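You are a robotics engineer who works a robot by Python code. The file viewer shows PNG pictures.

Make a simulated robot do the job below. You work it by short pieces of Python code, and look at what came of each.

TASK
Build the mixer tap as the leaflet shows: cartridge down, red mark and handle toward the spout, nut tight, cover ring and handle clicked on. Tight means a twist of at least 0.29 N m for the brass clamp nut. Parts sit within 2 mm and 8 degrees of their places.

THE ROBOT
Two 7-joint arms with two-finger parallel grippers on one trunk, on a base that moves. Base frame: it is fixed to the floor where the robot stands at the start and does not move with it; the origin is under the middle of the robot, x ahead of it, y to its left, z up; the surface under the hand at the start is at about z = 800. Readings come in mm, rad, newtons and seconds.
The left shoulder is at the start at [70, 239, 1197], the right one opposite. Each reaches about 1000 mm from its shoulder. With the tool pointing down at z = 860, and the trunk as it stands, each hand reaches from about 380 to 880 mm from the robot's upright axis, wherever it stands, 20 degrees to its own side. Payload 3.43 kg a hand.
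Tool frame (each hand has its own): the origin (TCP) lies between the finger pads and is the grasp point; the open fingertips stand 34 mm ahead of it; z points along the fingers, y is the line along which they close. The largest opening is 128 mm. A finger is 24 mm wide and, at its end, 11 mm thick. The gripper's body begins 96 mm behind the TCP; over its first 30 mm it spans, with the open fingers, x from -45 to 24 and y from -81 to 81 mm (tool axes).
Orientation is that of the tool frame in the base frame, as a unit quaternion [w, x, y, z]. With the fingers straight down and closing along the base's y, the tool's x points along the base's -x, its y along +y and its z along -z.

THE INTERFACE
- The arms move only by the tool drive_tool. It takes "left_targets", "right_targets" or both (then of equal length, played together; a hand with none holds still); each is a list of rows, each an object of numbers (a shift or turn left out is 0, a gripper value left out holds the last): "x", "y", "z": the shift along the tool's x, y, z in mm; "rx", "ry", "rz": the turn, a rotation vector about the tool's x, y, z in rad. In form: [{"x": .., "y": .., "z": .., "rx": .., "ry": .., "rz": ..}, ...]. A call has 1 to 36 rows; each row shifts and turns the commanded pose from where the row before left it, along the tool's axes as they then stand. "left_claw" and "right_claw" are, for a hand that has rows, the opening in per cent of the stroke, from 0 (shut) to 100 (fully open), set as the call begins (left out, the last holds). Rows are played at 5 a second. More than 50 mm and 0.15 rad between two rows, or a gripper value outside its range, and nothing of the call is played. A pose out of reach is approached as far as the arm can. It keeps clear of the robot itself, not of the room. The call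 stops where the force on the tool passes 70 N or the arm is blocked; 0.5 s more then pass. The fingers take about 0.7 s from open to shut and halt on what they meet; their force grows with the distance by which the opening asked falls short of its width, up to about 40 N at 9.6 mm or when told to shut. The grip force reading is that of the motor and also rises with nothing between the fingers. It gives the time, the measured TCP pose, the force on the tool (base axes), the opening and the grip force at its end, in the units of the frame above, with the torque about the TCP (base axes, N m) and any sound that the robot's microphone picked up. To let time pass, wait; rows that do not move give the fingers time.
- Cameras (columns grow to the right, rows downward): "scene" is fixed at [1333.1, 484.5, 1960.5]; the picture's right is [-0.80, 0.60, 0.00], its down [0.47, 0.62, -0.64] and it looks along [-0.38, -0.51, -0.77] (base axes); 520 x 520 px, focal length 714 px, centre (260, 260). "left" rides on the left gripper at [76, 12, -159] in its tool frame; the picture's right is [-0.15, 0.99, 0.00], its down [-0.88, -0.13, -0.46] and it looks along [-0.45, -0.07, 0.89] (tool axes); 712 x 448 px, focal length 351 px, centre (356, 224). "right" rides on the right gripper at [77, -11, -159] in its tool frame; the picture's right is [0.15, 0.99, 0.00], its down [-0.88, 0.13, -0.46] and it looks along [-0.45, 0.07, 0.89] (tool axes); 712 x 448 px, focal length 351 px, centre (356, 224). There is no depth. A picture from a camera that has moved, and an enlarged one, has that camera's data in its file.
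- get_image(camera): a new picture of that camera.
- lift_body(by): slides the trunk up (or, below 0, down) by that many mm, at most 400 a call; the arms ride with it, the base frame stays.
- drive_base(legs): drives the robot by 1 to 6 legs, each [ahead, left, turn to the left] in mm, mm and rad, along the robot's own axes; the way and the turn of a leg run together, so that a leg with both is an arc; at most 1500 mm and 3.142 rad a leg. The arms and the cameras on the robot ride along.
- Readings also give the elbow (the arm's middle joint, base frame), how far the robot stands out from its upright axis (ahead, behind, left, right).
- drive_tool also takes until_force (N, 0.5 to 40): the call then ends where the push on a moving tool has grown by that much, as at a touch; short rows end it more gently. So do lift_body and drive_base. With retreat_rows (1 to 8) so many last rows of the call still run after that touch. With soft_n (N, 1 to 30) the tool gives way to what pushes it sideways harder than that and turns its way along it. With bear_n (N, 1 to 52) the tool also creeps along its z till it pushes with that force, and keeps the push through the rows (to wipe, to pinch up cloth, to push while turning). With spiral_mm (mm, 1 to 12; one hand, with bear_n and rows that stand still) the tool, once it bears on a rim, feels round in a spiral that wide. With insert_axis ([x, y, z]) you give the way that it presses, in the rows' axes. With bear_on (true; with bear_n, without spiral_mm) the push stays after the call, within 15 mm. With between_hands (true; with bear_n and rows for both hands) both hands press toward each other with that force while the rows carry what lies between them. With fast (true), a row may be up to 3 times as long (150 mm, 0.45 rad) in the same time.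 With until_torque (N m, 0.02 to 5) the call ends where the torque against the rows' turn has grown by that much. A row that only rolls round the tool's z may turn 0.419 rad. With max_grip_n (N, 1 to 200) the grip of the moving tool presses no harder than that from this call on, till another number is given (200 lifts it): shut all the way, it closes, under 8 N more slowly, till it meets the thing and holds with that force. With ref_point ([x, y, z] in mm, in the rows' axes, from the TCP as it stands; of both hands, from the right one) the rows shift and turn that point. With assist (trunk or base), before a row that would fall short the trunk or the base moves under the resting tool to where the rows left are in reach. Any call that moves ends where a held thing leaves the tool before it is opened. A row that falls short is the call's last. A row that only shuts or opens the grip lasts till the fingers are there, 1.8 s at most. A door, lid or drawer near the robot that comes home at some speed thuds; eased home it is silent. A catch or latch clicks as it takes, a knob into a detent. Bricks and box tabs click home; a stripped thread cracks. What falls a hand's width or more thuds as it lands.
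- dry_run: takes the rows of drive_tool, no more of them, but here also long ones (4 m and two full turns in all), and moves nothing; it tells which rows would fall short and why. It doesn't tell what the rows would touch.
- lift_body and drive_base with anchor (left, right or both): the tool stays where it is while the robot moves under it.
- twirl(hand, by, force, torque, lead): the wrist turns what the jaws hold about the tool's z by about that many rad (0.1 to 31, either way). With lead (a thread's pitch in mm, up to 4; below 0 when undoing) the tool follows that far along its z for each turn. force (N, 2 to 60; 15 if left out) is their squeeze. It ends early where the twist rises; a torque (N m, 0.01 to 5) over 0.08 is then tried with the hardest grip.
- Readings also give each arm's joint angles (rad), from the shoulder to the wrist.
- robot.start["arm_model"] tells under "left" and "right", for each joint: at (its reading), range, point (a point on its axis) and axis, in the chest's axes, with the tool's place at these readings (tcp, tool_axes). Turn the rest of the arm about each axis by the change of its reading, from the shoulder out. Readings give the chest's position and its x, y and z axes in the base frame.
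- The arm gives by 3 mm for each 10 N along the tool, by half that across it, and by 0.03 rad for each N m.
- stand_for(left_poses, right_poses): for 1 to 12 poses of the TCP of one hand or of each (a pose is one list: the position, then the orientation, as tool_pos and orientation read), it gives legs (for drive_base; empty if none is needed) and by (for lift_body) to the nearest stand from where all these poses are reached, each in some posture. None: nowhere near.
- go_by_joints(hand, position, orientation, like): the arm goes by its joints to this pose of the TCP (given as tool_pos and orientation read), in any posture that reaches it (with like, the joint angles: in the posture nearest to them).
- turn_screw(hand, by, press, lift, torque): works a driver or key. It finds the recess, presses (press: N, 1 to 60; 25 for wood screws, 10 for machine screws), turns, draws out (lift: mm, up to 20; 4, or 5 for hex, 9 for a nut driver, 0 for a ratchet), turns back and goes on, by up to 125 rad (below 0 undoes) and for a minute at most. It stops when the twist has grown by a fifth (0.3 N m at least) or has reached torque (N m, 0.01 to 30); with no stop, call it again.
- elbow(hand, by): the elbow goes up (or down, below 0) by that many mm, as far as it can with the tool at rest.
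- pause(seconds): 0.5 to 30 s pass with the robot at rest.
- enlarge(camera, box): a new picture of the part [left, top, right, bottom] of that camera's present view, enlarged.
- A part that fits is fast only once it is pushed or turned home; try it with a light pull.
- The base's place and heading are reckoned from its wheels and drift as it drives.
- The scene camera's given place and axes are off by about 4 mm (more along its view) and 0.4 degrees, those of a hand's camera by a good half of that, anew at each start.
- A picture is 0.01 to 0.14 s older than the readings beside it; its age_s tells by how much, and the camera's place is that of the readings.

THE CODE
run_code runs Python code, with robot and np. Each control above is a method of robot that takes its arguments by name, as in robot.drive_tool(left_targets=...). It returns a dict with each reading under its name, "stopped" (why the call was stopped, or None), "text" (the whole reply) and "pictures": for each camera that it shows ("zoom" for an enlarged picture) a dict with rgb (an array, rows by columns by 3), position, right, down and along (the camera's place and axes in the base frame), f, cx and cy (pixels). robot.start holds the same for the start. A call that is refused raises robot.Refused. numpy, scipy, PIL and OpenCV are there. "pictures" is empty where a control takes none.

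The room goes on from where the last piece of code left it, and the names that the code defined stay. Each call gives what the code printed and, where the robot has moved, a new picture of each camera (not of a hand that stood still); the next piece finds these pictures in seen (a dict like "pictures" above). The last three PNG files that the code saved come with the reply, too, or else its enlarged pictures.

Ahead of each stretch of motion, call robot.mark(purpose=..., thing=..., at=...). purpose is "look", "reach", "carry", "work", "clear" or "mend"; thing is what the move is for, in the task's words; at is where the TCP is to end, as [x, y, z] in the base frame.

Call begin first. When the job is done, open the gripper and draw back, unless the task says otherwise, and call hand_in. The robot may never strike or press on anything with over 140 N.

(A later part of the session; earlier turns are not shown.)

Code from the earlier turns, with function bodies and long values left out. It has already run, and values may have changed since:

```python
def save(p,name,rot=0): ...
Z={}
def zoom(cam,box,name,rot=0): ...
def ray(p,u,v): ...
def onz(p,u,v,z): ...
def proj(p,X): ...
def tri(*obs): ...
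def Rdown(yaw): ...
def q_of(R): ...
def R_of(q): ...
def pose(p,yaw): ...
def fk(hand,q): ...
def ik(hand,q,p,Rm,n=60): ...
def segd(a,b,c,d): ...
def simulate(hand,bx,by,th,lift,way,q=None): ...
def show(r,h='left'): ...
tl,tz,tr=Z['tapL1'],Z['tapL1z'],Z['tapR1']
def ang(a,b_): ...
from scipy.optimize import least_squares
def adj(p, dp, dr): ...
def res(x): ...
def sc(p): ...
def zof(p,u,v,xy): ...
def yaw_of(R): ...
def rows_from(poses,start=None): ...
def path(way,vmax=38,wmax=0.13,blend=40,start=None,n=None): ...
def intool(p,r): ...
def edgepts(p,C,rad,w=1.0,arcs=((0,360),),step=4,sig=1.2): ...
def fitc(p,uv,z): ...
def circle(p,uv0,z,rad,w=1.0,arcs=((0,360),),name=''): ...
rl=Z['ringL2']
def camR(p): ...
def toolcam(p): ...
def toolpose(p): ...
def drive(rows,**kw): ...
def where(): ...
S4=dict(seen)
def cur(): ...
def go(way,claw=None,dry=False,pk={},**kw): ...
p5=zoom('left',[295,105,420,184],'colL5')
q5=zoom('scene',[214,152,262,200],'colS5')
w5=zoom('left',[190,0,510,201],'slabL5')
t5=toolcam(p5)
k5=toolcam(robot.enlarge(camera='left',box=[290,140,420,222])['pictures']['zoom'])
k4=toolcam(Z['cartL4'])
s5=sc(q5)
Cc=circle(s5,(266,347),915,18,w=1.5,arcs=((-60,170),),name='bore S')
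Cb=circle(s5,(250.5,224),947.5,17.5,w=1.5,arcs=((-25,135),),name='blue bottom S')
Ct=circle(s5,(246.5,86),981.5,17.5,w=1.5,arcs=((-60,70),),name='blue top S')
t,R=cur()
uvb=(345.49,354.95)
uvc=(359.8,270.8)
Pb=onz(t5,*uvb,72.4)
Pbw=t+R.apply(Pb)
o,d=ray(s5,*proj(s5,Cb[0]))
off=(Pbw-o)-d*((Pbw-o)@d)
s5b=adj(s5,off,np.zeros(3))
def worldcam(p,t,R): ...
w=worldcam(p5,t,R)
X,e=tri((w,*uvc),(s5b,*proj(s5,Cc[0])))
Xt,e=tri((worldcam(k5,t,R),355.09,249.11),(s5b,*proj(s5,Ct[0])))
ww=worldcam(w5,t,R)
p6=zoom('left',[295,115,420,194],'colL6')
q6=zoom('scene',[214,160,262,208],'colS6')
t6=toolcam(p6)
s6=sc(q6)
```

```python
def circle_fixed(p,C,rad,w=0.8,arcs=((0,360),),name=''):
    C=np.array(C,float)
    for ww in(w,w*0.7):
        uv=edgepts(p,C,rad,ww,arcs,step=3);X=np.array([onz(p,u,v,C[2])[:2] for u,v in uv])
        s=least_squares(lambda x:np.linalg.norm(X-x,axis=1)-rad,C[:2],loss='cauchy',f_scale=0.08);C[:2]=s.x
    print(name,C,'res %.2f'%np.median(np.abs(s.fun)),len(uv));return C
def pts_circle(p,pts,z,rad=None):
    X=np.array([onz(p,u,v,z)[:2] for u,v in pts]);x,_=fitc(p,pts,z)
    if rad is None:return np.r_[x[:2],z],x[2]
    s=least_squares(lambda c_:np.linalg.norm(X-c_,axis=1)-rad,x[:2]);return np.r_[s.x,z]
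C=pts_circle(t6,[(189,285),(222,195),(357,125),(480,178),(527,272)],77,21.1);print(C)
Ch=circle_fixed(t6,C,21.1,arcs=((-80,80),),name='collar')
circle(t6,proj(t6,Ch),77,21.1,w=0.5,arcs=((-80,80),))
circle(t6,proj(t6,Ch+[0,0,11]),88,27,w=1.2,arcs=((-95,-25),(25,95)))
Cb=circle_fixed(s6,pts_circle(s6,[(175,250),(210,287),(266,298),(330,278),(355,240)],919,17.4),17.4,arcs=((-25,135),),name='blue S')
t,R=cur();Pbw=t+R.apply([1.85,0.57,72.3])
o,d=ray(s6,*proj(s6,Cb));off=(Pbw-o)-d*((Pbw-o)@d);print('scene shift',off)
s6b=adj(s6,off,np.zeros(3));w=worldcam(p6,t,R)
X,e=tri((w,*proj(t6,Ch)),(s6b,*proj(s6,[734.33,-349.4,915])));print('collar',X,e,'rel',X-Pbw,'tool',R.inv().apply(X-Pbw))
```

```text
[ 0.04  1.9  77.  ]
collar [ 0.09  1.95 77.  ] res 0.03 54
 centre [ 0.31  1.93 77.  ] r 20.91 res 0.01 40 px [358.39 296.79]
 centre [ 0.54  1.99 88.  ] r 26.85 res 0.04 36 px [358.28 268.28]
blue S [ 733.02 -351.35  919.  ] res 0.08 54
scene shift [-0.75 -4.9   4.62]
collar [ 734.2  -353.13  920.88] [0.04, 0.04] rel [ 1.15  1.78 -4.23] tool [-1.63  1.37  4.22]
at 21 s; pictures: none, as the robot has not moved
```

```python
r=drive([dict(x=-0.8,y=0.7,z=1.0),dict(x=-0.8,y=0.67,z=1.0)]);where()
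p7=zoom('left',[295,115,420,194],'colL7');q7=zoom('scene',[214,160,262,208],'colS7')
t7=toolcam(p7);s7=sc(q7)
Ch=circle_fixed(t7,[1.85,0.57,74.6],20.95,w=1.0,arcs=((-80,80),),name='collar')
Cb=circle_fixed(s7,[734.2,-349.5,917],17.4,w=1.0,arcs=((-25,135),),name='blue S')
t,R=cur();Pbw=t+R.apply([1.85,0.57,72.3])
o,d=ray(s7,*proj(s7,Cb));off=(Pbw-o)-d*((Pbw-o)@d);print('scene shift',off)
X,e=tri((worldcam(p7,t,R),*proj(t7,Ch)),(adj(s7,off,np.zeros(3)),*proj(s7,[734.33,-349.4,915])));print('collar',X,e,'rel',X-Pbw,'tool',R.inv().apply(X-Pbw))
```

```text
t 22.0 stop None pos [737.3, -354.7, 996.4] yaw 16.68 zaxis(mrad) [-5.94 -0.87] F [-0.2, -0.1, -0.3] T [-0.01, -0.01, -0.01] gap 22.6 grip 39.7
   > left joints allow a turn about the tool's z of: [1.745, -4.189]
  tool [ 736.81 -353.95  996.3 ] yaw 16.69 tilt [-5.11 -0.69]
collar [ 1.93  0.84 74.6 ] res 0.02 54
blue S [ 734.14 -350.15  917.  ] res 0.10 53
scene shift [-0.65 -5.54  5.1 ]
collar [ 734.39 -353.73  921.46] [0.03, 0.03] rel [-0.11  0.26 -2.55] tool [0.02 0.28 2.55]
at 22 s; pictures: scene, colL7.png, colS7.png
```

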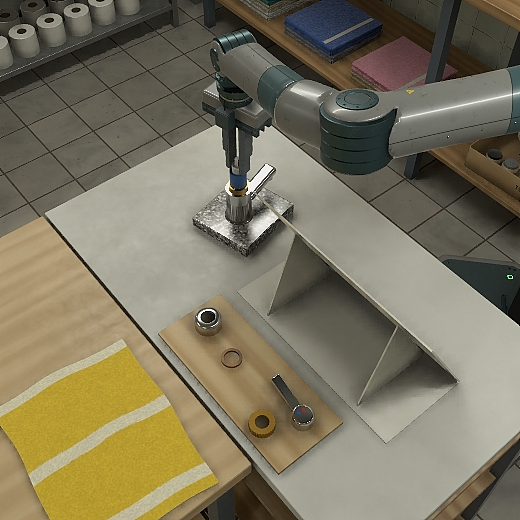

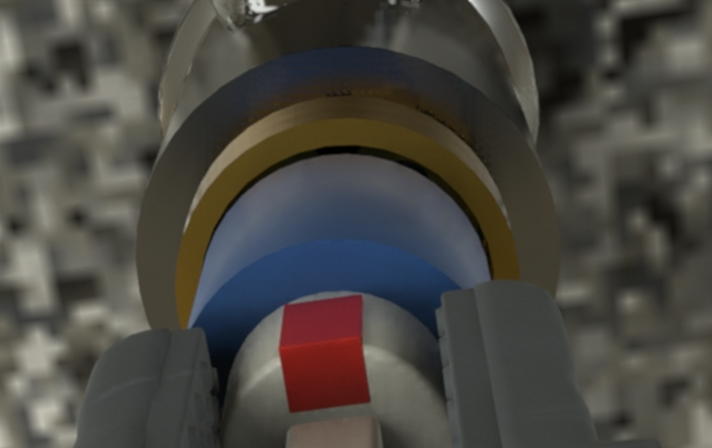

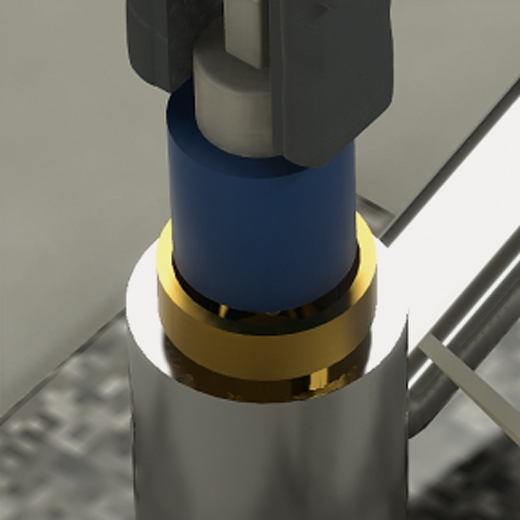

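```python
def wrows(steps):
    t,R=cur();return [dict(zip('xyz',[float(a) for a in R.inv().apply(s)])) for s in steps]
robot.mark(purpose='carry',thing='cartridge',at=[737,-354,960])
r=drive(wrows([[-0.05,0.15,-2],[0,0.1,-2],[0,0,-3]]+[[0,0,-4.5]]*5+[[0,0,-1.5]]*7),until_force=6);where()
p8=zoom('left',[295,125,420,204],'colL8');q8=zoom('scene',[214,160,262,208],'colS8')
```

```text
t 25.6 stop stopped in row 15 (left hand): the force on the tool changed by as much as was asked; the commanded pose now lies on the row's line, as far along as the tool got pos [736.9, -353.8, 960.5] yaw 16.68 zaxis(mrad) [-3.38 -4.54] F [-2.4, 1.2, -1.0] T [0.06, 0.08, 0.0] gap 22.6 grip 39.9
   > left joints allow a turn about the tool's z of: [1.745, -4.014]
   > stopped in row 15 (left hand): the force on the tool changed by as much as was asked; the commanded pose now lies on the row's line, as far along as the tool got
  tool [ 736.77 -353.57  960.96] yaw 16.70 tilt [-2.78 -3.67]
at 26 s; pictures: scene, left, colL8.png, colS8.png
```

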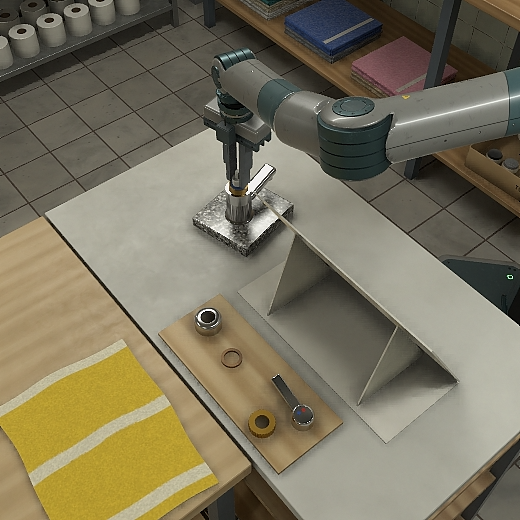

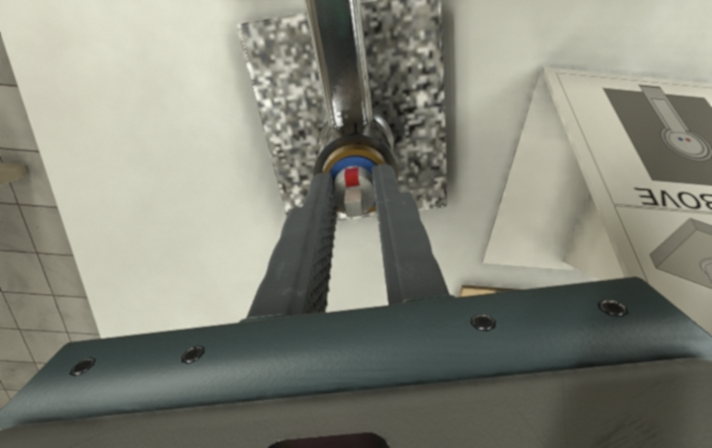

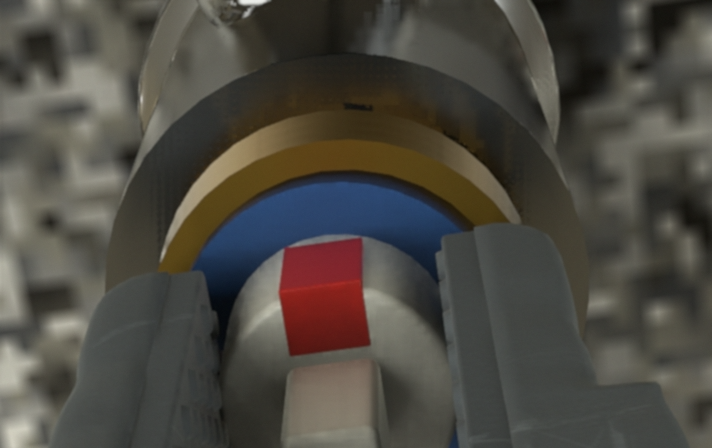

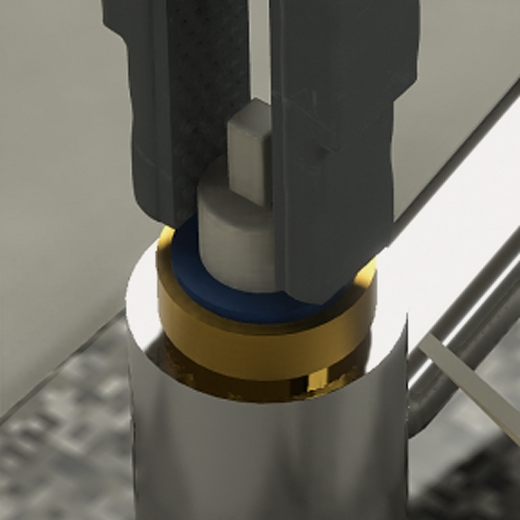

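```python
Cz=circle(tz,(358,222),921,18,w=1.0,name='bore L1')[0]
t5w,R5w=np.array([738.41,-355.29,1024.14]),toolpose(p5)[1];w=worldcam(p5,t5w,R5w);C5=onz(w,359.8,270.8,921)
for d in (28,31,33,35,38):
    a_=(onz(tz,338,154,921-d)+onz(tz,297.5,258,921-d))/2-Cz;b_=(onz(w,408,179,921-d)+onz(w,301.5,193.5,921-d))/2-C5
    print(d,a_,b_,a_-b_)
s8=sc(q8)
Cb=circle_fixed(s8,pts_circle(s8,[(174,262),(200,297),(240,313),(275,314)],916,17.4),17.4,w=0.5,arcs=((-20,60),),name='blue top S')
print('height over collar',zof(s8,*proj(s8,Cb),[734.33,-349.4])-[734.33,-349.4,915])
n4=Z['nutL4'];save(n4,'nutL4.png')
print(onz(S4['left'],216,288,823))
```

```text
bore L1 centre [ 734.34 -349.71  921.  ] r 17.89 res 0.03 90 px [356.89 225.69]
28 [ -3.59  -0.83 -28.  ] [ -4.5   -1.21 -28.  ] [0.9  0.38 0.  ]
31 [ -3.29  -0.76 -31.  ] [ -3.79  -1.09 -31.  ] [0.5  0.33 0.  ]
33 [ -3.09  -0.71 -33.  ] [ -3.32  -1.   -33.  ] [0.23 0.3  0.  ]
35 [ -2.88  -0.66 -35.  ] [ -2.84  -0.92 -35.  ] [-0.04  0.27  0.  ]
38 [ -2.58  -0.58 -38.  ] [ -2.14  -0.8  -38.  ] [-0.44  0.22  0.  ]
blue top S [ 734.25 -350.73  916.  ] res 0.06 27
height over collar [ 0.48 -0.32  2.1 ]
[985.23  69.73 823.  ]
at 26 s; pictures: nutL4.png
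```

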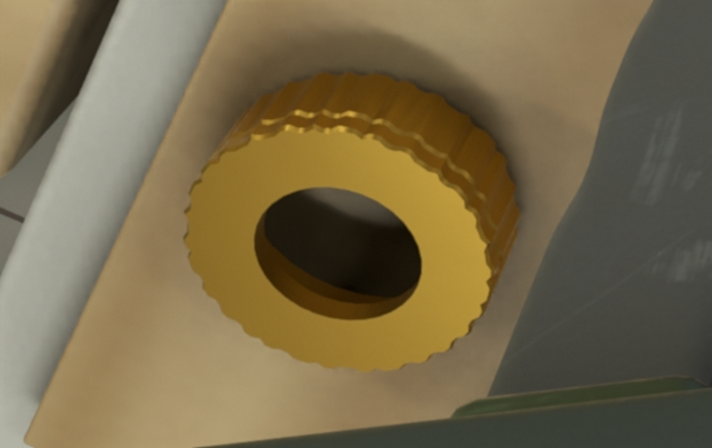

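```python
C5=circle(w,(359.8,270.8),921,18,w=0.8,arcs=((120,275),),name='bore5');C5o=circle(w,(359.8,270.8),921,21,w=0.6,arcs=((105,290),),name='col5')
Czo=circle(tz,(357,225.7),921,20.9,w=0.6,name='col L1')
def ctr(p,uv,r,z=887,arcs=((0,360),)):
    C=circle(p,uv,z,r,w=0.7,arcs=arcs,name='  port')[0];return proj(p,C)
a1,a2=ctr(tz,(338,154),3.5),ctr(tz,(297.5,258),3.5);b1,b2=ctr(w,(408,179),3.5),ctr(w,(301.5,193.5),3.5,arcs=((70,330),))
h1,h2=ctr(tz,(401,182),3.2),ctr(tz,(360,285),3.2);a3=ctr(tz,(271,187),3.5)
for d in (30,32,33,34,36,38):
    z=921-d
    a_=(onz(tz,*a1,z)+onz(tz,*a2,z))/2-Cz;b_=(onz(w,*b1,z)+onz(w,*b2,z))/2-C5[0]
    print(d,a_,b_,a_-b_,'spacing %.3f %.3f'%(ang(onz(tz,*a1,z),onz(tz,*a2,z))[1]/17.89*18,ang(onz(w,*b1,z),onz(w,*b2,z))[1]/C5[1]*18),'holes',(onz(tz,*h1,z)+onz(tz,*h2,z))/2-Cz,onz(tz,*a3,z)-Cz)
t8=toolcam(p8)
for z in (37,39,41):
    circle(t8,proj(t8,pts_circle(t8,[(162,268),(200,205),(335,140),(450,170),(505,222)],z,21)),z,21,w=0.7,arcs=((-62,62),),name='collar')
circle(t8,proj(t8,[1.8,0.1,38.2]),38.2,17.5,w=0.3,arcs=((-42,42),),name='blue top')
circle(t8,proj(t8,[1.8,0.1,50]),50,27,w=1.2,arcs=((-75,-25),(25,80)),name='body')
q=zoom('scene',[224,172,254,202],'colS8z')
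```

```text
bore5 centre [ 734.77 -353.32  921.  ] r 17.88 res 0.03 39 px [359.81 270.87]
col5 centre [ 734.73 -353.35  921.  ] r 20.94 res 0.03 46 px [359.63 270.52]
col L1 centre [ 734.34 -349.72  921.  ] r 21.01 res 0.02 90 px [356.84 225.71]
  port centre [ 729.16 -342.8   887.  ] r 3.44 res 0.02 90 px [337.52 154.8 ]
  port centre [ 733.67 -358.19  887.  ] r 3.44 res 0.02 90 px [297.14 258.25]
  port centre [ 729.53 -346.57  887.  ] r 3.43 res 0.02 90 px [408.23 179.49]
  port centre [ 734.08 -361.9   887.  ] r 3.42 res 0.02 65 px [301.76 194.75]
  port centre [ 739.75 -339.68  887.  ] r 3.12 res 0.05 90 px [401.35 182.16]
  port centre [ 744.26 -355.26  887.  ] r 3.17 res 0.07 90 px [359.46 285.9 ]
  port centre [ 723.72 -352.76  887.  ] r 3.43 res 0.02 90 px [270.85 187.15]
30 [ -3.4   -0.88 -30.  ] [ -3.91  -1.08 -30.  ] [0.52 0.2  0.  ] spacing 16.015 15.881 holes [  7.12   2.13 -30.  ] [-11.03  -3.13 -30.  ]
32 [ -3.19  -0.83 -32.  ] [ -3.44  -0.99 -32.  ] [0.25 0.16 0.  ] spacing 16.074 15.989 holes [  7.36   2.19 -32.  ] [-10.86  -3.09 -32.  ]
33 [ -3.09  -0.81 -33.  ] [ -3.2   -0.95 -33.  ] [0.11 0.15 0.  ] spacing 16.103 16.044 holes [  7.48   2.22 -33.  ] [-10.77  -3.07 -33.  ]
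34 [ -2.99  -0.78 -34.  ] [ -2.97  -0.91 -34.  ] [-0.02  0.13  0.  ] spacing 16.133 16.098 holes [  7.6    2.25 -34.  ] [-10.68  -3.05 -34.  ]
36 [ -2.79  -0.73 -36.  ] [ -2.49  -0.83 -36.  ] [-0.29  0.1   0.  ] spacing 16.192 16.207 holes [  7.84   2.31 -36.  ] [-10.51  -3.01 -36.  ]
38 [ -2.58  -0.68 -38.  ] [ -2.02  -0.75 -38.  ] [-0.56  0.07  0.  ] spacing 16.251 16.316 holes [  8.08   2.37 -38.  ] [-10.33  -2.96 -38.  ]
collar centre [ 3.17  0.93 37.  ] r 20.62 res 0.03 31 px [346.6  334.34]
collar centre [ 2.43  0.82 39.  ] r 20.83 res 0.02 31 px [346.57 334.36]
collar centre [ 1.69  0.7  41.  ] r 21.04 res 0.02 31 px [346.55 334.38]
blue top centre [ 1.61  0.05 38.2 ] r 17.65 res 0.01 21 px [340.58 345.28]
body centre [ 2.76  0.9  50.  ] r 26.65 res 0.03 27 px [346.97 296.3 ]
at 26 s; pictures: colS8z.png
```

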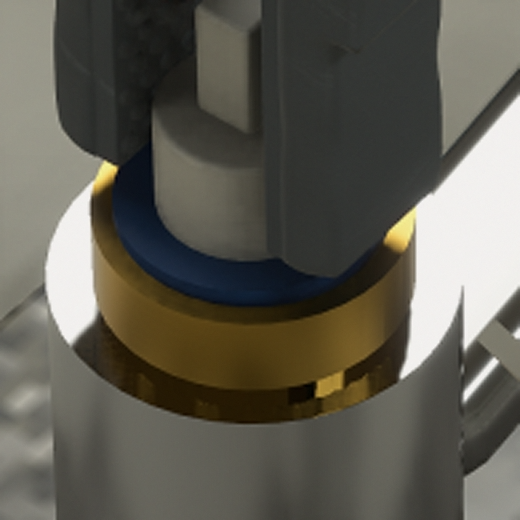

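```python
robot.mark(purpose='work',thing='cartridge',at=[737,-354,960])
r=drive([dict(y=0.3,x=0.3),{},{}]+[dict(rz=0.018)]*9,bear_n=8,until_torque=0.1);where()
q=zoom('scene',[224,172,254,202],'colS9z');p9=zoom('left',[295,125,420,204],'colL9')
```

```text
t 27.9 stop stopped in row 7 (left hand): the torque grew by the amount asked; the commanded pose is now the measured one pos [737.1, -353.9, 960.6] yaw 13.78 zaxis(mrad) [-4.21  1.51] F [-1.6, 2.9, 0.7] T [0.09, 0.07, -0.01] gap 22.6 grip 40.5
   > left joints allow a turn about the tool's z of: [1.745, -4.189]
   > stopped in row 7 (left hand): the torque grew by the amount asked; the commanded pose is now the measured one
  tool [ 737.22 -353.81  961.26] yaw 13.82 tilt [-4.88  1.98]
at 28 s; pictures: scene, colS9z.png, colL9.png
```

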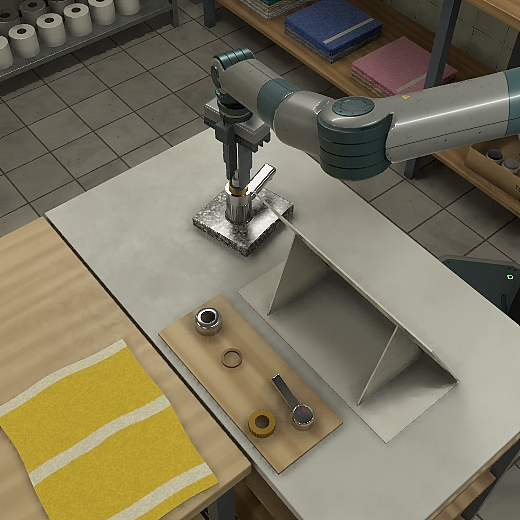

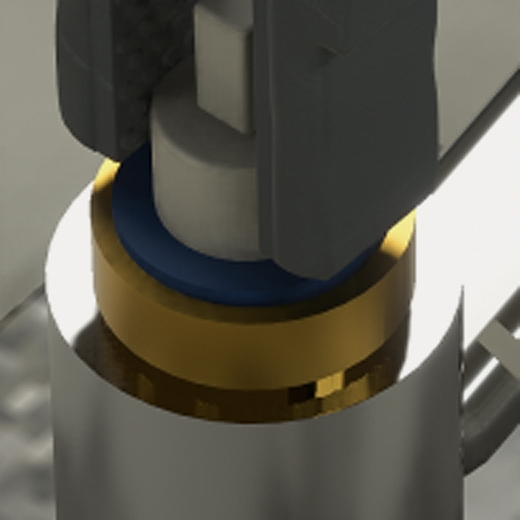

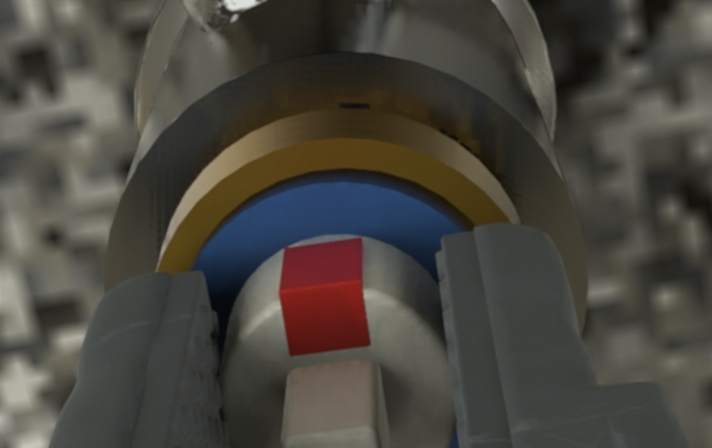

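```python
r=drive([dict(rz=-0.024),dict(rz=-0.024)])
robot.mark(purpose='clear',thing='cartridge',at=[737,-354,1010])
r=drive([{},{},dict(z=-6),dict(z=-16),dict(z=-24)],left_claw=56);where()
pa=zoom('left',[290,105,430,193],'colL10');qa=zoom('scene',[214,158,262,206],'colS10');T10=cur()
way=[([750,-352,1025],22),([920,-305,1025],80),([984,66,990],172),([984,66,905],178)]
go(way,dry=True)
robot.mark(purpose='reach',thing='brass clamp nut',at=[984,66,848])
r=go(way,pk=dict(vmax=34,wmax=0.14,blend=50))
pn=zoom('left',[295,95,425,177],'nutL11')
```

```text
t 28.6 stop None pos [737.1, -354.0, 960.6] yaw 16.33 zaxis(mrad) [-4.24  1.41] F [-1.6, 2.2, -0.6] T [0.06, 0.08, -0.03] gap 22.6 grip 40.3
   > left joints allow a turn about the tool's z of: [1.745, -4.014]
t 30.6 stop None pos [737.7, -354.4, 1006.0] yaw 16.55 zaxis(mrad) [-2.55  3.67] F [-0.2, -0.6, 0.1] T [0.02, 0.01, 0.0] gap 72.2 grip 0.2
   > left joints allow a turn about the tool's z of: [1.745, -4.363]
  tool [ 737.26 -354.36 1005.71] yaw 16.58 tilt [-2.17  3.22]
25 every row is in reach
t 36.7 stop None pos [984.1, 67.7, 902.6] yaw 178.28 zaxis(mrad) [ 1.88 -8.03] F [-0.5, 0.5, 1.1] T [0.01, 0.0, 0.01] gap 72.2 grip 0.1
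   > left joints allow a turn about the tool's z of: [3.665, -2.269]
  rows 24 elbow [745.5, 272.7, 1278.6] [1.478, 1.222, -1.925, 1.279, -1.464, 1.131, 0.784]
  tool [983.5   67.54 903.28] yaw 178.30 tilt [ 1.22 -8.44]
at 37 s; pictures: scene, left, colL10.png, colS10.png, nutL11.png
```

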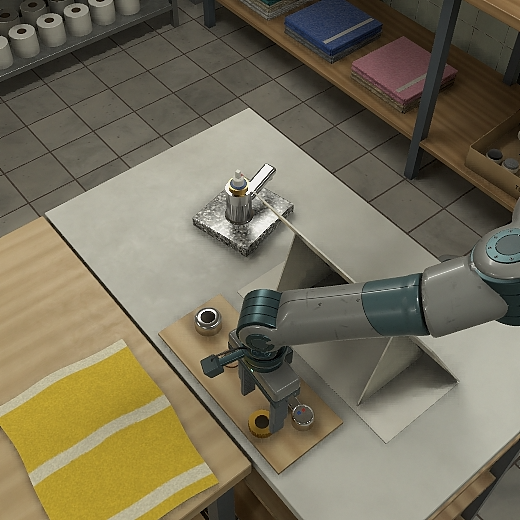

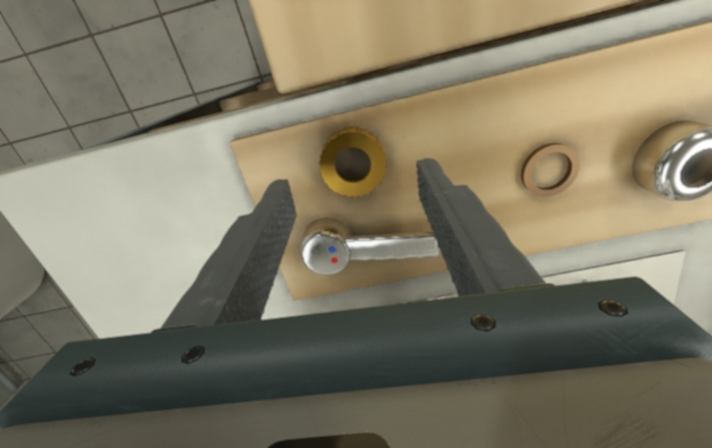

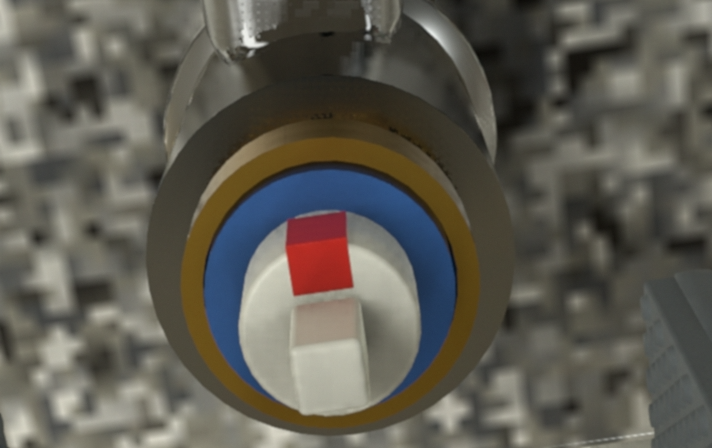

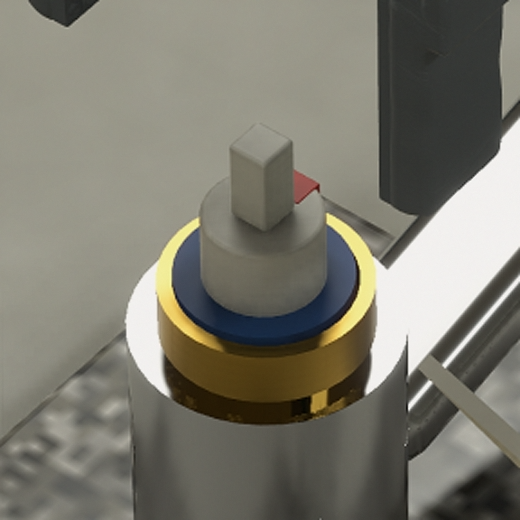

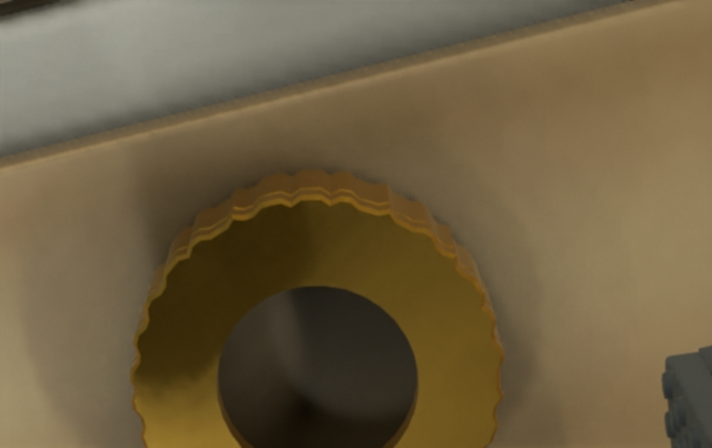

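```python
S11=dict(seen);T11=cur()
pn=worldcam(zoom('left',[285,120,420,205],'nutL11'),*T11)
ph=worldcam(zoom('left',[280,195,450,302],'hanL11'),*T11)
pc=worldcam(zoom('left',[215,125,395,238],'cornL11'),*T11)
Cn=circle(pn,proj(pn,onz(Z['nutL11'],356,232,823)),823,13,w=1.5,name='nut hole')
Cn4=circle(n4,(338,253),823,13,w=1.5,name='nut hole L4')
print(tri((pn,*proj(pn,Cn[0])),(n4,*proj(n4,Cn4[0]))))
sn=sc(Z['nut0']);Cs=circle(sn,(262,248),823,13,w=1.0,name='nut hole S')
print(tri((pn,*proj(pn,Cn[0])),(sn,*proj(sn,Cs[0]))))
print('tray corner',tri((S11['left'],231,142),(n4,25,440)))
print('tray corner2',tri((rl,577,156),(Z['ringL3'],594,154)))
o=sn['position'];dirv=(o-Cs[0])[:2];dirv/=np.linalg.norm(dirv)
print('nut bottom',zof(sn,262,414,Cs[0][:2]+dirv*24.7),'top',zof(sn,262,373,Cs[0][:2]+dirv*24))
print('widths',ang(onz(sn,123,270,818),onz(sn,401,270,818)))
```

```text
nut hole centre [984.7   68.31 823.  ] r 13.03 res 0.03 90 px [358.46 240.17]
nut hole L4 centre [984.01  71.46 823.  ] r 13.06 res 0.02 90 px [338.32 255.06]
(array([984.81,  68.38, 825.86]), [0.77, 0.77])
nut hole S centre [983.32  73.76 823.  ] r 12.84 res 0.03 90 px [261.45 247.81]
(array([980.33,  68.99, 810.98]), [0.62, 0.62])
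tray corner (array([1012.41,  152.44,  810.44]), [0.48, 0.48])
tray corner2 (array([ 883.54, -215.48,  808.24]), [0.25, 0.25])
nut bottom [997.75  93.8  810.32] top [997.36  93.22 824.54]
widths (np.float64(143.94084103651034), np.float64(47.96435720720499))
at 37 s; pictures: nutL11.png, hanL11.png, cornL11.png
```

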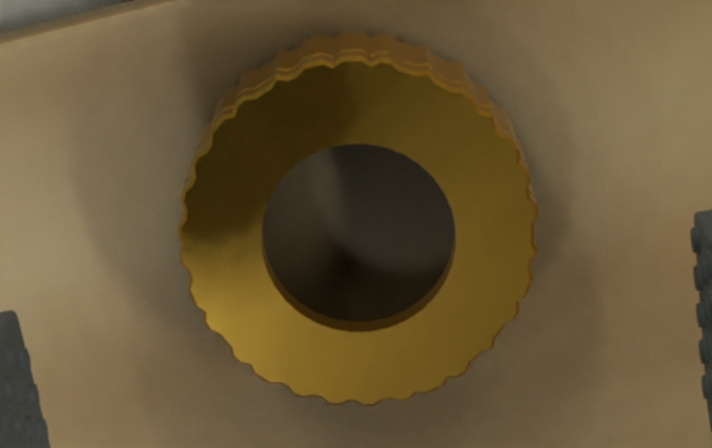

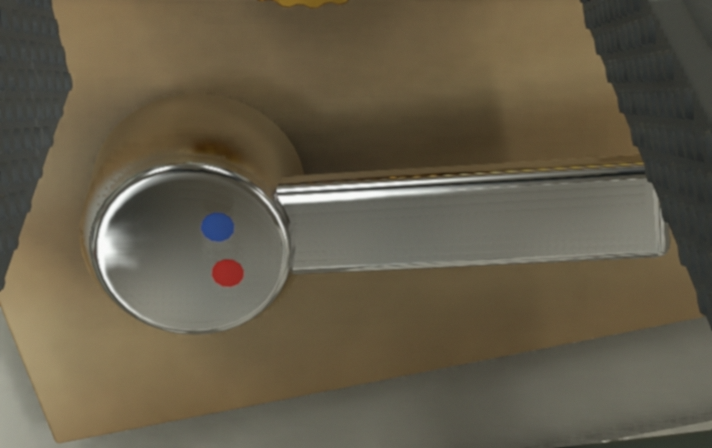

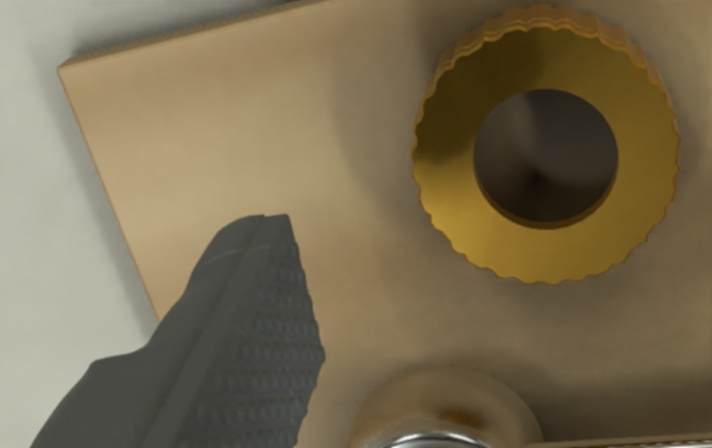

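```python
robot.mark(purpose='reach',thing='brass clamp nut',at=[984,68,847])
r=go([([983.6,68.0,847],178.3)],pk=dict(vmax=14))
p12=zoom('left',[280,140,430,234],'nutL12');t12=toolcam(p12);T12=cur();w12=worldcam(p12,*T12)
C=circle(w12,proj(w12,[985,68.3,824]),824,13,w=2.0,arcs=((-90,90),),name='hole')
C=circle(w12,proj(w12,C[0]),824,C[1],w=0.5,name='hole')
print(tri((pn,*proj(pn,Cn[0])),(w12,*proj(w12,C[0]))))
for z in (21,23,25):print(z,fitc(t12,C[2],z))
q=zoom('scene',[232,388,292,448],'nutS12')
```

```text
t 38.6 stop None pos [982.6, 66.4, 856.5] yaw 178.28 zaxis(mrad) [  1.64 -24.02] F [-3.6, 4.3, 23.6] T [-0.73, 0.2, -0.11] gap 72.0 grip 0.1
   > left joints allow a turn about the tool's z of: [3.665, -2.269]
  rows 7 elbow [747.3, 260.0, 1257.3] [1.367, 1.176, -1.913, 1.197, -1.421, 1.03, 0.735]
  tool [981.61  67.72 856.34] yaw 178.26 tilt [  0.43 -24.06]
hole centre [983.5   69.47 824.  ] r 13.96 res 0.53 44 px [333.25 237.36]
hole centre [983.68  69.69 824.  ] r 13.83 res 0.14 87 px [331.26 236.36]
(array([991.21,  67.76, 843.83]), [0.64, 0.64])
21 (array([ 6.32, -1.95, 13.03]), np.float64(0.13321991499040742))
23 (array([ 5.54, -2.1 , 13.18]), np.float64(0.13401965385254933))
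25 (array([ 4.77, -2.26, 13.32]), np.float64(0.1348254732141676))
at 39 s; pictures: scene, left, nutL12.png, nutS12.png
```

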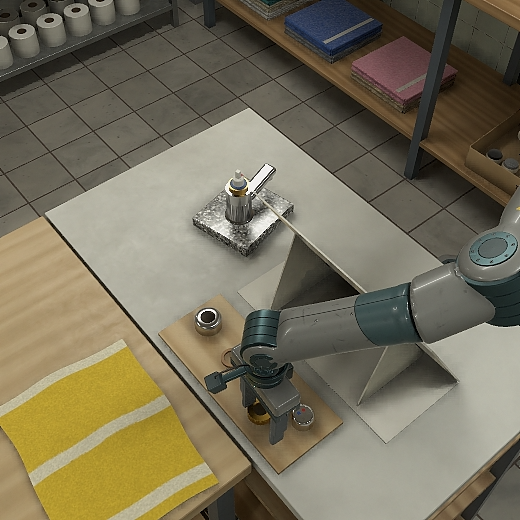

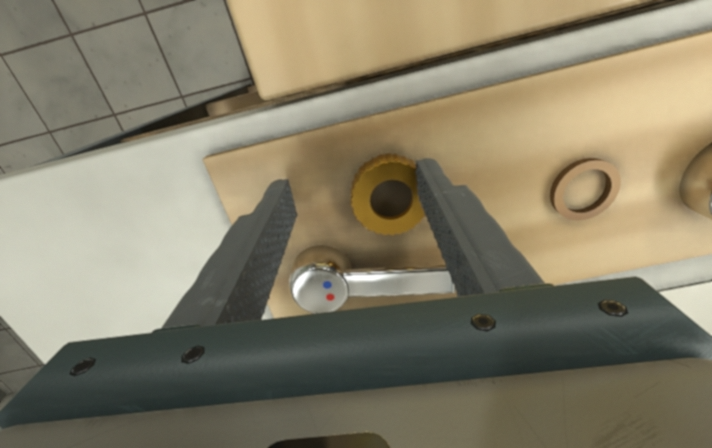

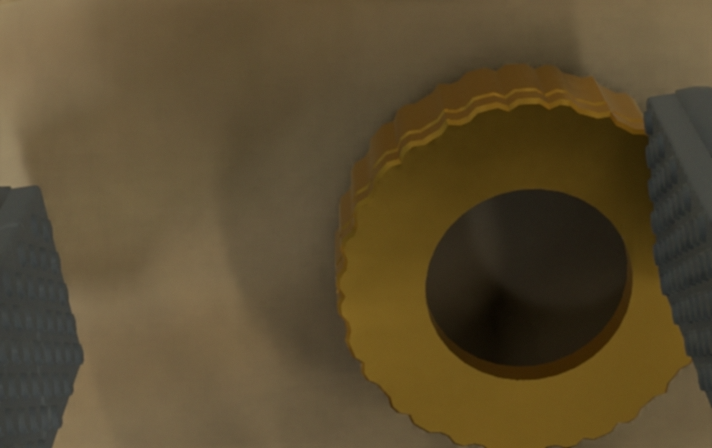

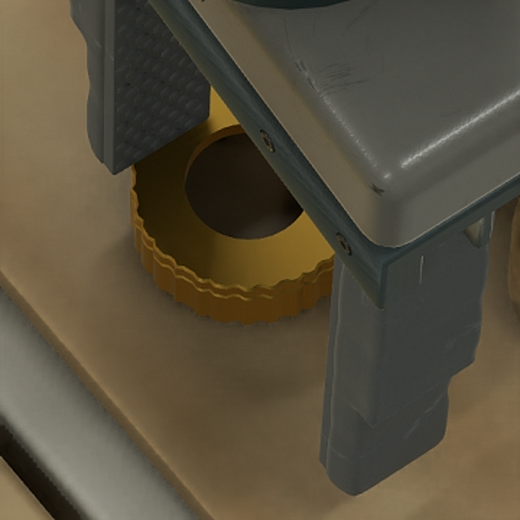

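```python
S12=dict(seen)
C=circle(w12,(529,284),823,13,w=1.0,name='hole now');Cn2=C[0]
print('scene now',circle(sc(q),(250,181),823,13,w=1.0,arcs=((-100,90),))[0],'before',Cs[0])
print('tray corner',onz(S12['left'],204,158,810),onz(S11['left'],231,142,810))
print('handle dots',onz(S12['left'],327,285,836),onz(S11['left'],332,249.3,836))
print(T12[0]+T12[1].apply([0,38,34]))
```

```text
hole now centre [971.96  46.55 823.  ] r 13.02 res 0.02 90 px [529.   287.29]
 centre [970.83  52.47 823.  ] r 12.90 res 0.04 48 px [249.02 181.05]
scene now [970.83  52.47 823.  ] before [983.32  73.76 823.  ]
tray corner [1013.12  153.29  810.  ] [1012.8   152.42  810.  ]
handle dots [927.06  96.1  836.  ] [926.41  94.71 836.  ]
[980.47  28.93 823.27]
at 39 s; pictures: none, as the robot has not moved
```

```python
robot.mark(purpose='mend',thing='brass clamp nut',at=[971,46,847])
Rn=Rdown(178.3)
def nrows(steps,R): return [dict(zip('xyz',[float(a) for a in R.inv().apply(s)])) for s in steps]
r=drive(nrows([[0,0,9],[0,0,10],[-2,-3,4],[-5,-8.5,0],[-4,-7,0],[-2,-3.5,-1]],Rn));where()
p13=zoom('left',[280,125,430,219],'nutL13');t13=toolcam(p13);T13=cur();w13=worldcam(p13,*T13)
C=circle(w13,proj(w13,Cn2),823,13,w=1.5,name='hole')
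print(T13[1].inv().apply(C[0]-T13[0]))
```

```text
t 40.2 stop None pos [969.8, 44.8, 868.5] yaw 178.17 zaxis(mrad) [ 2.   -0.03] F [0.4, -0.3, -0.6] T [0.01, -0.01, 0.02] gap 72.2 grip 0.0
   > left joints allow a turn about the tool's z of: [3.84, -2.094]
  tool [970.44  45.87 868.32] yaw 178.24 tilt [ 0.85 -0.47]
hole centre [972.85  46.29 823.  ] r 13.02 res 0.03 90 px [349.96 265.4 ]
[ 2.37 -0.51 45.32]
at 40 s; pictures: scene, left, nutL13.png
```

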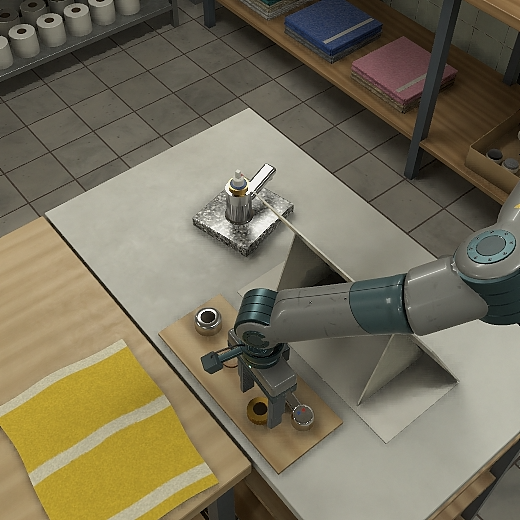

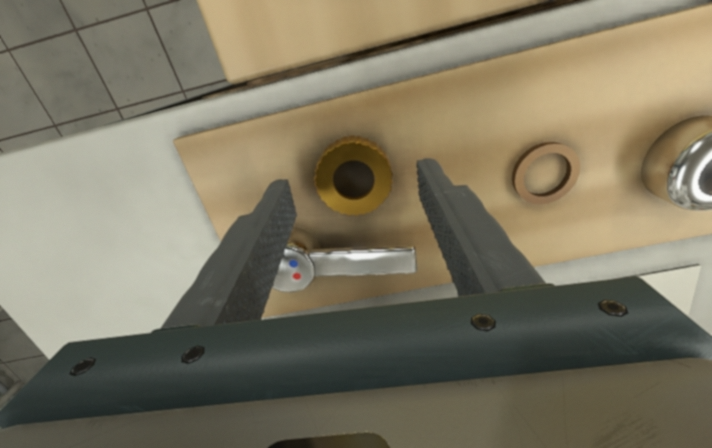

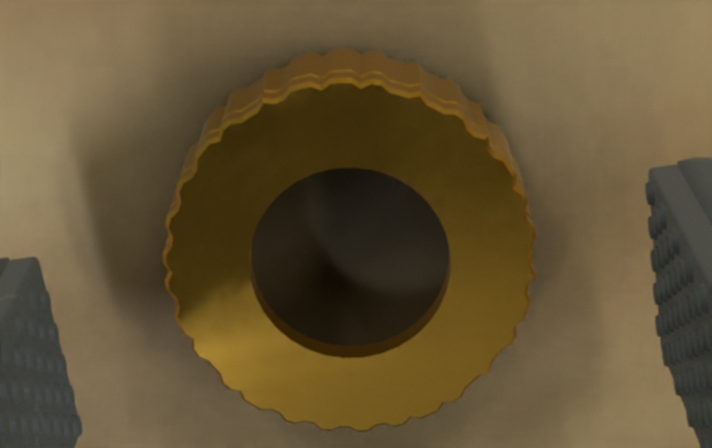

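```python
Z['hanL13']=worldcam(robot.enlarge(camera='left',box=[260,215,430,322])['pictures']['zoom'],*T13)
robot.mark(purpose='reach',thing='brass clamp nut',at=[971,46,846])
r=drive([dict(x=0.18,y=-0.1,z=4.4)]*5,until_force=5);where()
p14=zoom('left',[280,140,430,234],'nutL14');t14=toolcam(p14)
C=circle(t14,proj(t14,[1.4,0,23]),23,13,w=2.0,arcs=((-90,90),),name='hole');C=circle(t14,proj(t14,C[0]),23,C[1],w=0.5,name='hole')
if r['stopped'] is None and np.linalg.norm(C[0][:2]-[1.4,0])<1.0 and abs(C[1]-13)<0.25:
    r=drive([{},{}],left_claw=0);where()
    p15=zoom('left',[280,140,430,234],'nutL15');t15=toolcam(p15)
    C=circle(t15,proj(t15,C[0]),23,13,w=1.0,name='hole')
q=zoom('scene',[228,380,288,440],'nutS15')
```

```text
t 41.7 stop None pos [971.5, 46.8, 847.7] yaw 178.17 zaxis(mrad) [ 2.   -0.03] F [-0.1, 0.7, 0.2] T [0.01, 0.03, 0.02] gap 72.2 grip 0.0
   > left joints allow a turn about the tool's z of: [3.84, -2.094]
  tool [971.47  47.07 848.4 ] yaw 178.22 tilt [ 0.39 -0.29]
hole centre [ 1.7  -0.03 23.  ] r 13.01 res 0.01 45 px [353.6  264.27]
hole centre [ 1.72 -0.03 23.  ] r 13.00 res 0.02 90 px [353.61 264.12]
t 42.7 stop None pos [971.2, 46.4, 847.5] yaw 178.17 zaxis(mrad) [ 0. -0.] F [0.1, 0.1, 1.0] T [-0.02, -0.03, -0.04] gap 46.3 grip 39.9
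   > left joints allow a turn about the tool's z of: [3.84, -2.094]
  tool [971.14  46.61 848.19] yaw 178.24 tilt [-1.06 -0.17]
hole centre [ 1.63 -0.09 23.  ] r 13.01 res 0.02 90 px [353.17 264.83]
at 43 s; pictures: scene, left, nutL14.png, nutL15.png, nutS15.png
```

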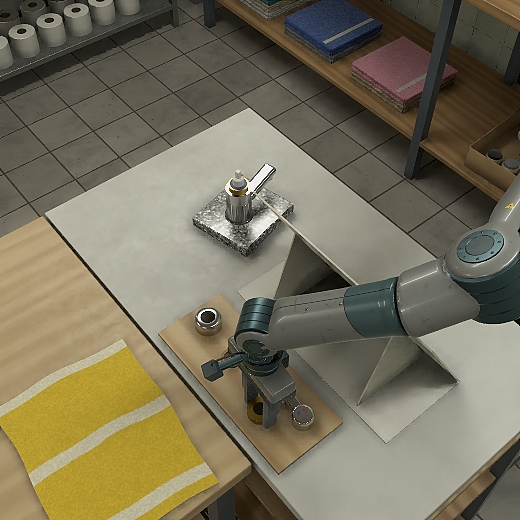

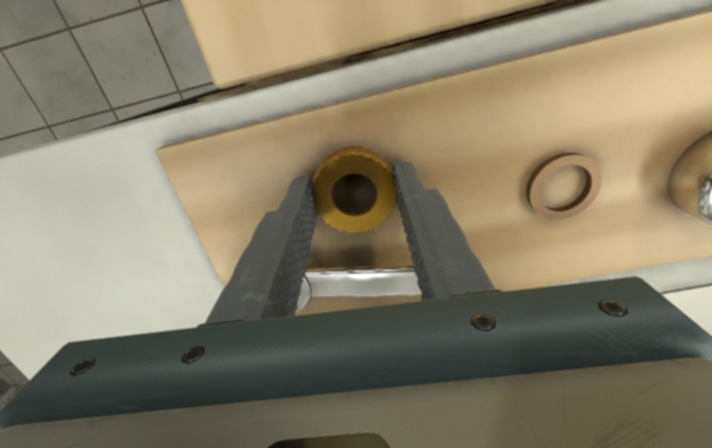

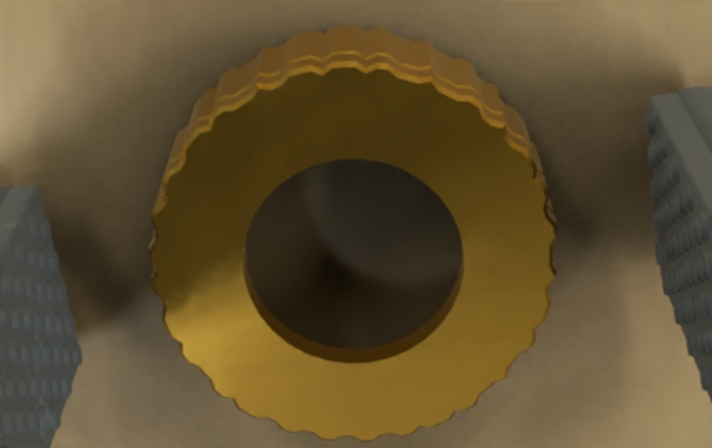

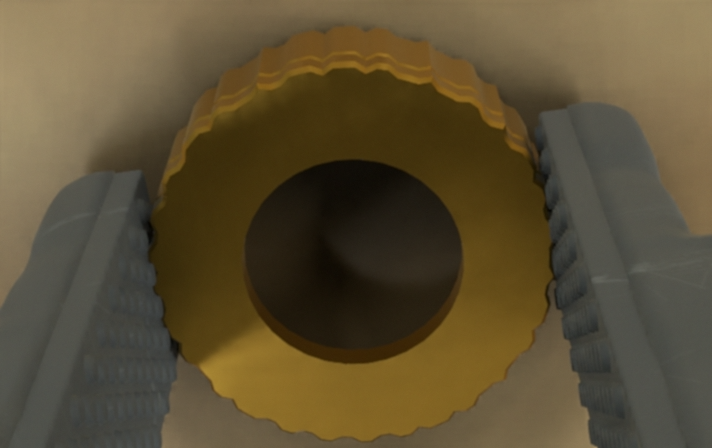

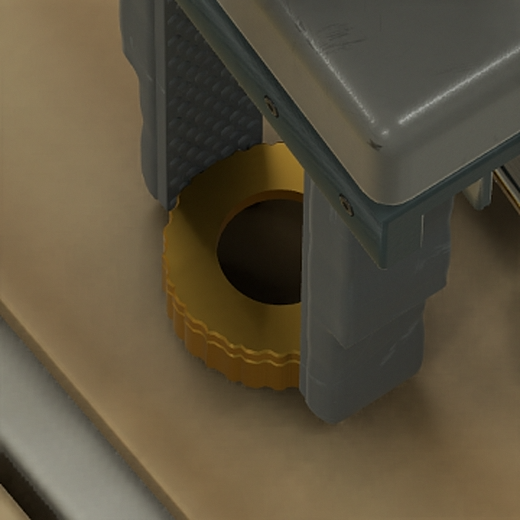

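```python
t,R=cur()
way=[([t[0],t[1],965],178.2),([930,-300,1020],205),([736.5,-353.7,1030],230),([736.5,-353.7,985],230)]
go(way,dry=True)
robot.mark(purpose='carry',thing='brass clamp nut',at=[736.5,-353.7,955])
r=go(way,pk=dict(vmax=32,blend=50))
T16=cur();p16=zoom('left',[280,130,430,224],'nutL16');t16=toolcam(p16)
C=circle(t16,proj(t16,[1.6,0,23]),23,13,w=1.0,name='hole')
q16=zoom('scene',[208,148,268,208],'nutS16')
```

```text
21 every row is in reach
t 49.0 stop None pos [735.3, -355.0, 982.6] yaw -129.95 zaxis(mrad) [-2.54  5.44] F [-0.6, -0.1, -0.2] T [-0.01, -0.01, -0.04] gap 46.3 grip 40.0
   > left joints allow a turn about the tool's z of: [5.585, -0.349]
  rows 24 elbow [752.2, -29.8, 1322.6] [1.646, 0.504, -1.93, 1.491, -1.477, 1.257, 2.604]
  tool [ 734.91 -354.15  981.72] yaw -129.98 tilt [-2.49  4.93]
hole centre [ 1.65 -0.1  23.  ] r 12.99 res 0.02 90 px [353.06 312.21]
at 49 s; pictures: scene, left, nutL16.png, nutS16.png
```

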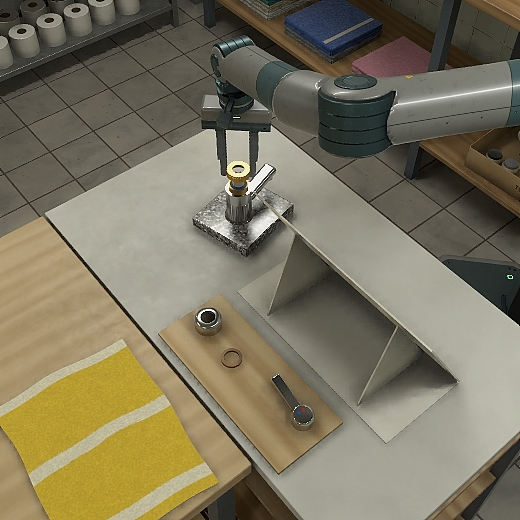

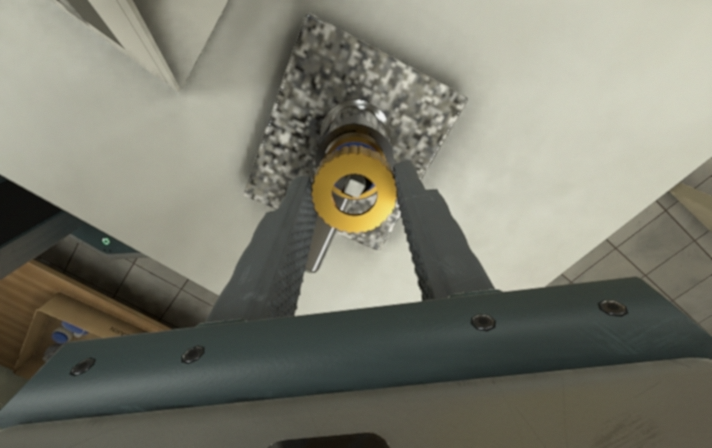

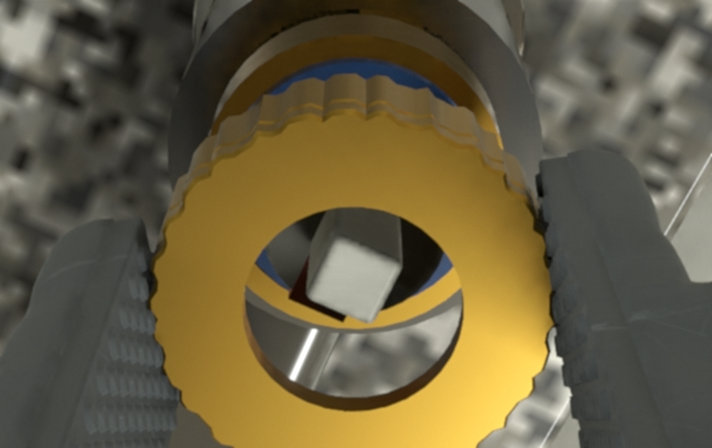

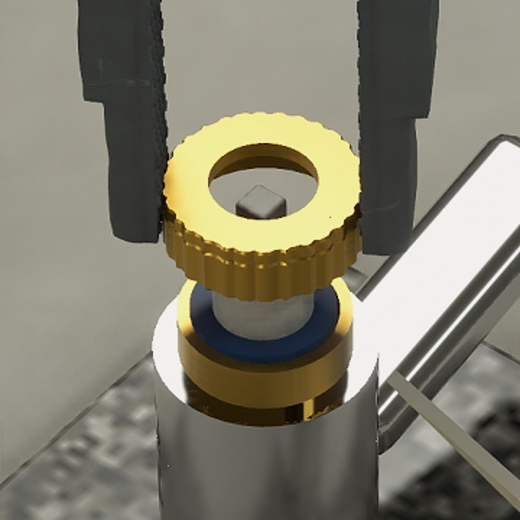

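```python
COLS=np.array([734.33,-349.4,915])
s16=sc(q16)
print('collar still',circle_fixed(s16,COLS,21.1,w=0.8,arcs=((-40,150),)))
Ch=circle(t16,proj(t16,pts_circle(t16,[(215,135),(260,68),(352,35),(450,68),(495,125),(360,328),(280,308),(440,305)],60,21)),60,21,w=0.8,arcs=((-65,65),(150,215)),name='collar')
Ns=circle(s16,(263,182),952,13,w=1.2,name='nut hole S')
def relmeas(ph_,uv_t,Ptool,ps_,held_s,target_s):
    t,R=cur();Pw=t+R.apply(Ptool)
    o,d=ray(ps_,*proj(ps_,held_s));off=(Pw-o)-d*((Pw-o)@d)
    X,e=tri((worldcam(ph_,t,R),*uv_t),(adj(ps_,off,np.zeros(3)),*proj(ps_,target_s)))
    print('scene shift',off,'target',X,e,'rel',X-Pw,'tool',R.inv().apply(X-Pw));return X-Pw
rel=relmeas(p16,proj(t16,Ch[0]),[1.65,-0.1,23],s16,Ns[0],COLS)
print('stem',onz(t16,354,279,25))
```

```text
[ 734.27 -349.35  915.  ] res 0.07 64
collar still [ 734.27 -349.35  915.  ]
collar centre [ 4.66  0.34 60.  ] r 20.91 res 0.03 50 px [354.25 188.15]
nut hole S centre [ 731.24 -352.98  952.  ] r 12.97 res 0.04 90 px [263.81 181.47]
scene shift [ 1.99 -3.81  2.21] target [ 737.59 -350.96  919.73] [0.09, 0.09] rel [  1.76   1.75 -38.99] tool [ 2.39  0.42 39.  ]
stem [ 5.    0.51 25.  ]
at 49 s; pictures: none, as the robot has not moved
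```

```python
r=drive([dict(x=0.9,y=0.15,z=4),dict(x=0.9,y=0.15,z=7),dict(x=0.65,y=0.1,z=6)]);where()
p17=zoom('left',[280,130,430,224],'nutL17');t17=toolcam(p17)
q17=zoom('scene',[208,148,268,208],'nutS17');s17=sc(q17)
Ns=circle(s17,proj(s17,COLS+[0,0,22]),937,13,w=1.8,arcs=((-40,150),),name='nut hole S');Ns=circle(s17,proj(s17,Ns[0]),937,13,w=0.6,name='nut hole S')
Cw=circle(t17,proj(t17,[1.65,-0.1,28.5]),28.5,11.9,w=1.0,arcs=((100,135),(170,260)),name='white')
```

```text
t 50.1 stop None pos [737.0, -352.8, 965.4] yaw -129.95 zaxis(mrad) [-2.54  5.44] F [-0.1, 0.3, -0.4] T [0.03, 0.0, 0.02] gap 46.3 grip 40.1
   > left joints allow a turn about the tool's z of: [5.585, -0.349]
  tool [ 736.81 -352.04  965.58] yaw -129.98 tilt [-1.55  5.63]
nut hole S centre [ 733.02 -350.48  937.  ] r 12.92 res 0.03 48 px [265.25 237.4 ]
nut hole S centre [ 733.01 -350.57  937.  ] r 12.95 res 0.05 90 px [265.06 237.17]
white centre [ 1.51  0.93 28.5 ] r 12.10 res 0.09 32 px [361.88 294.66]
at 50 s; pictures: scene, left, nutL17.png, nutS17.png
```

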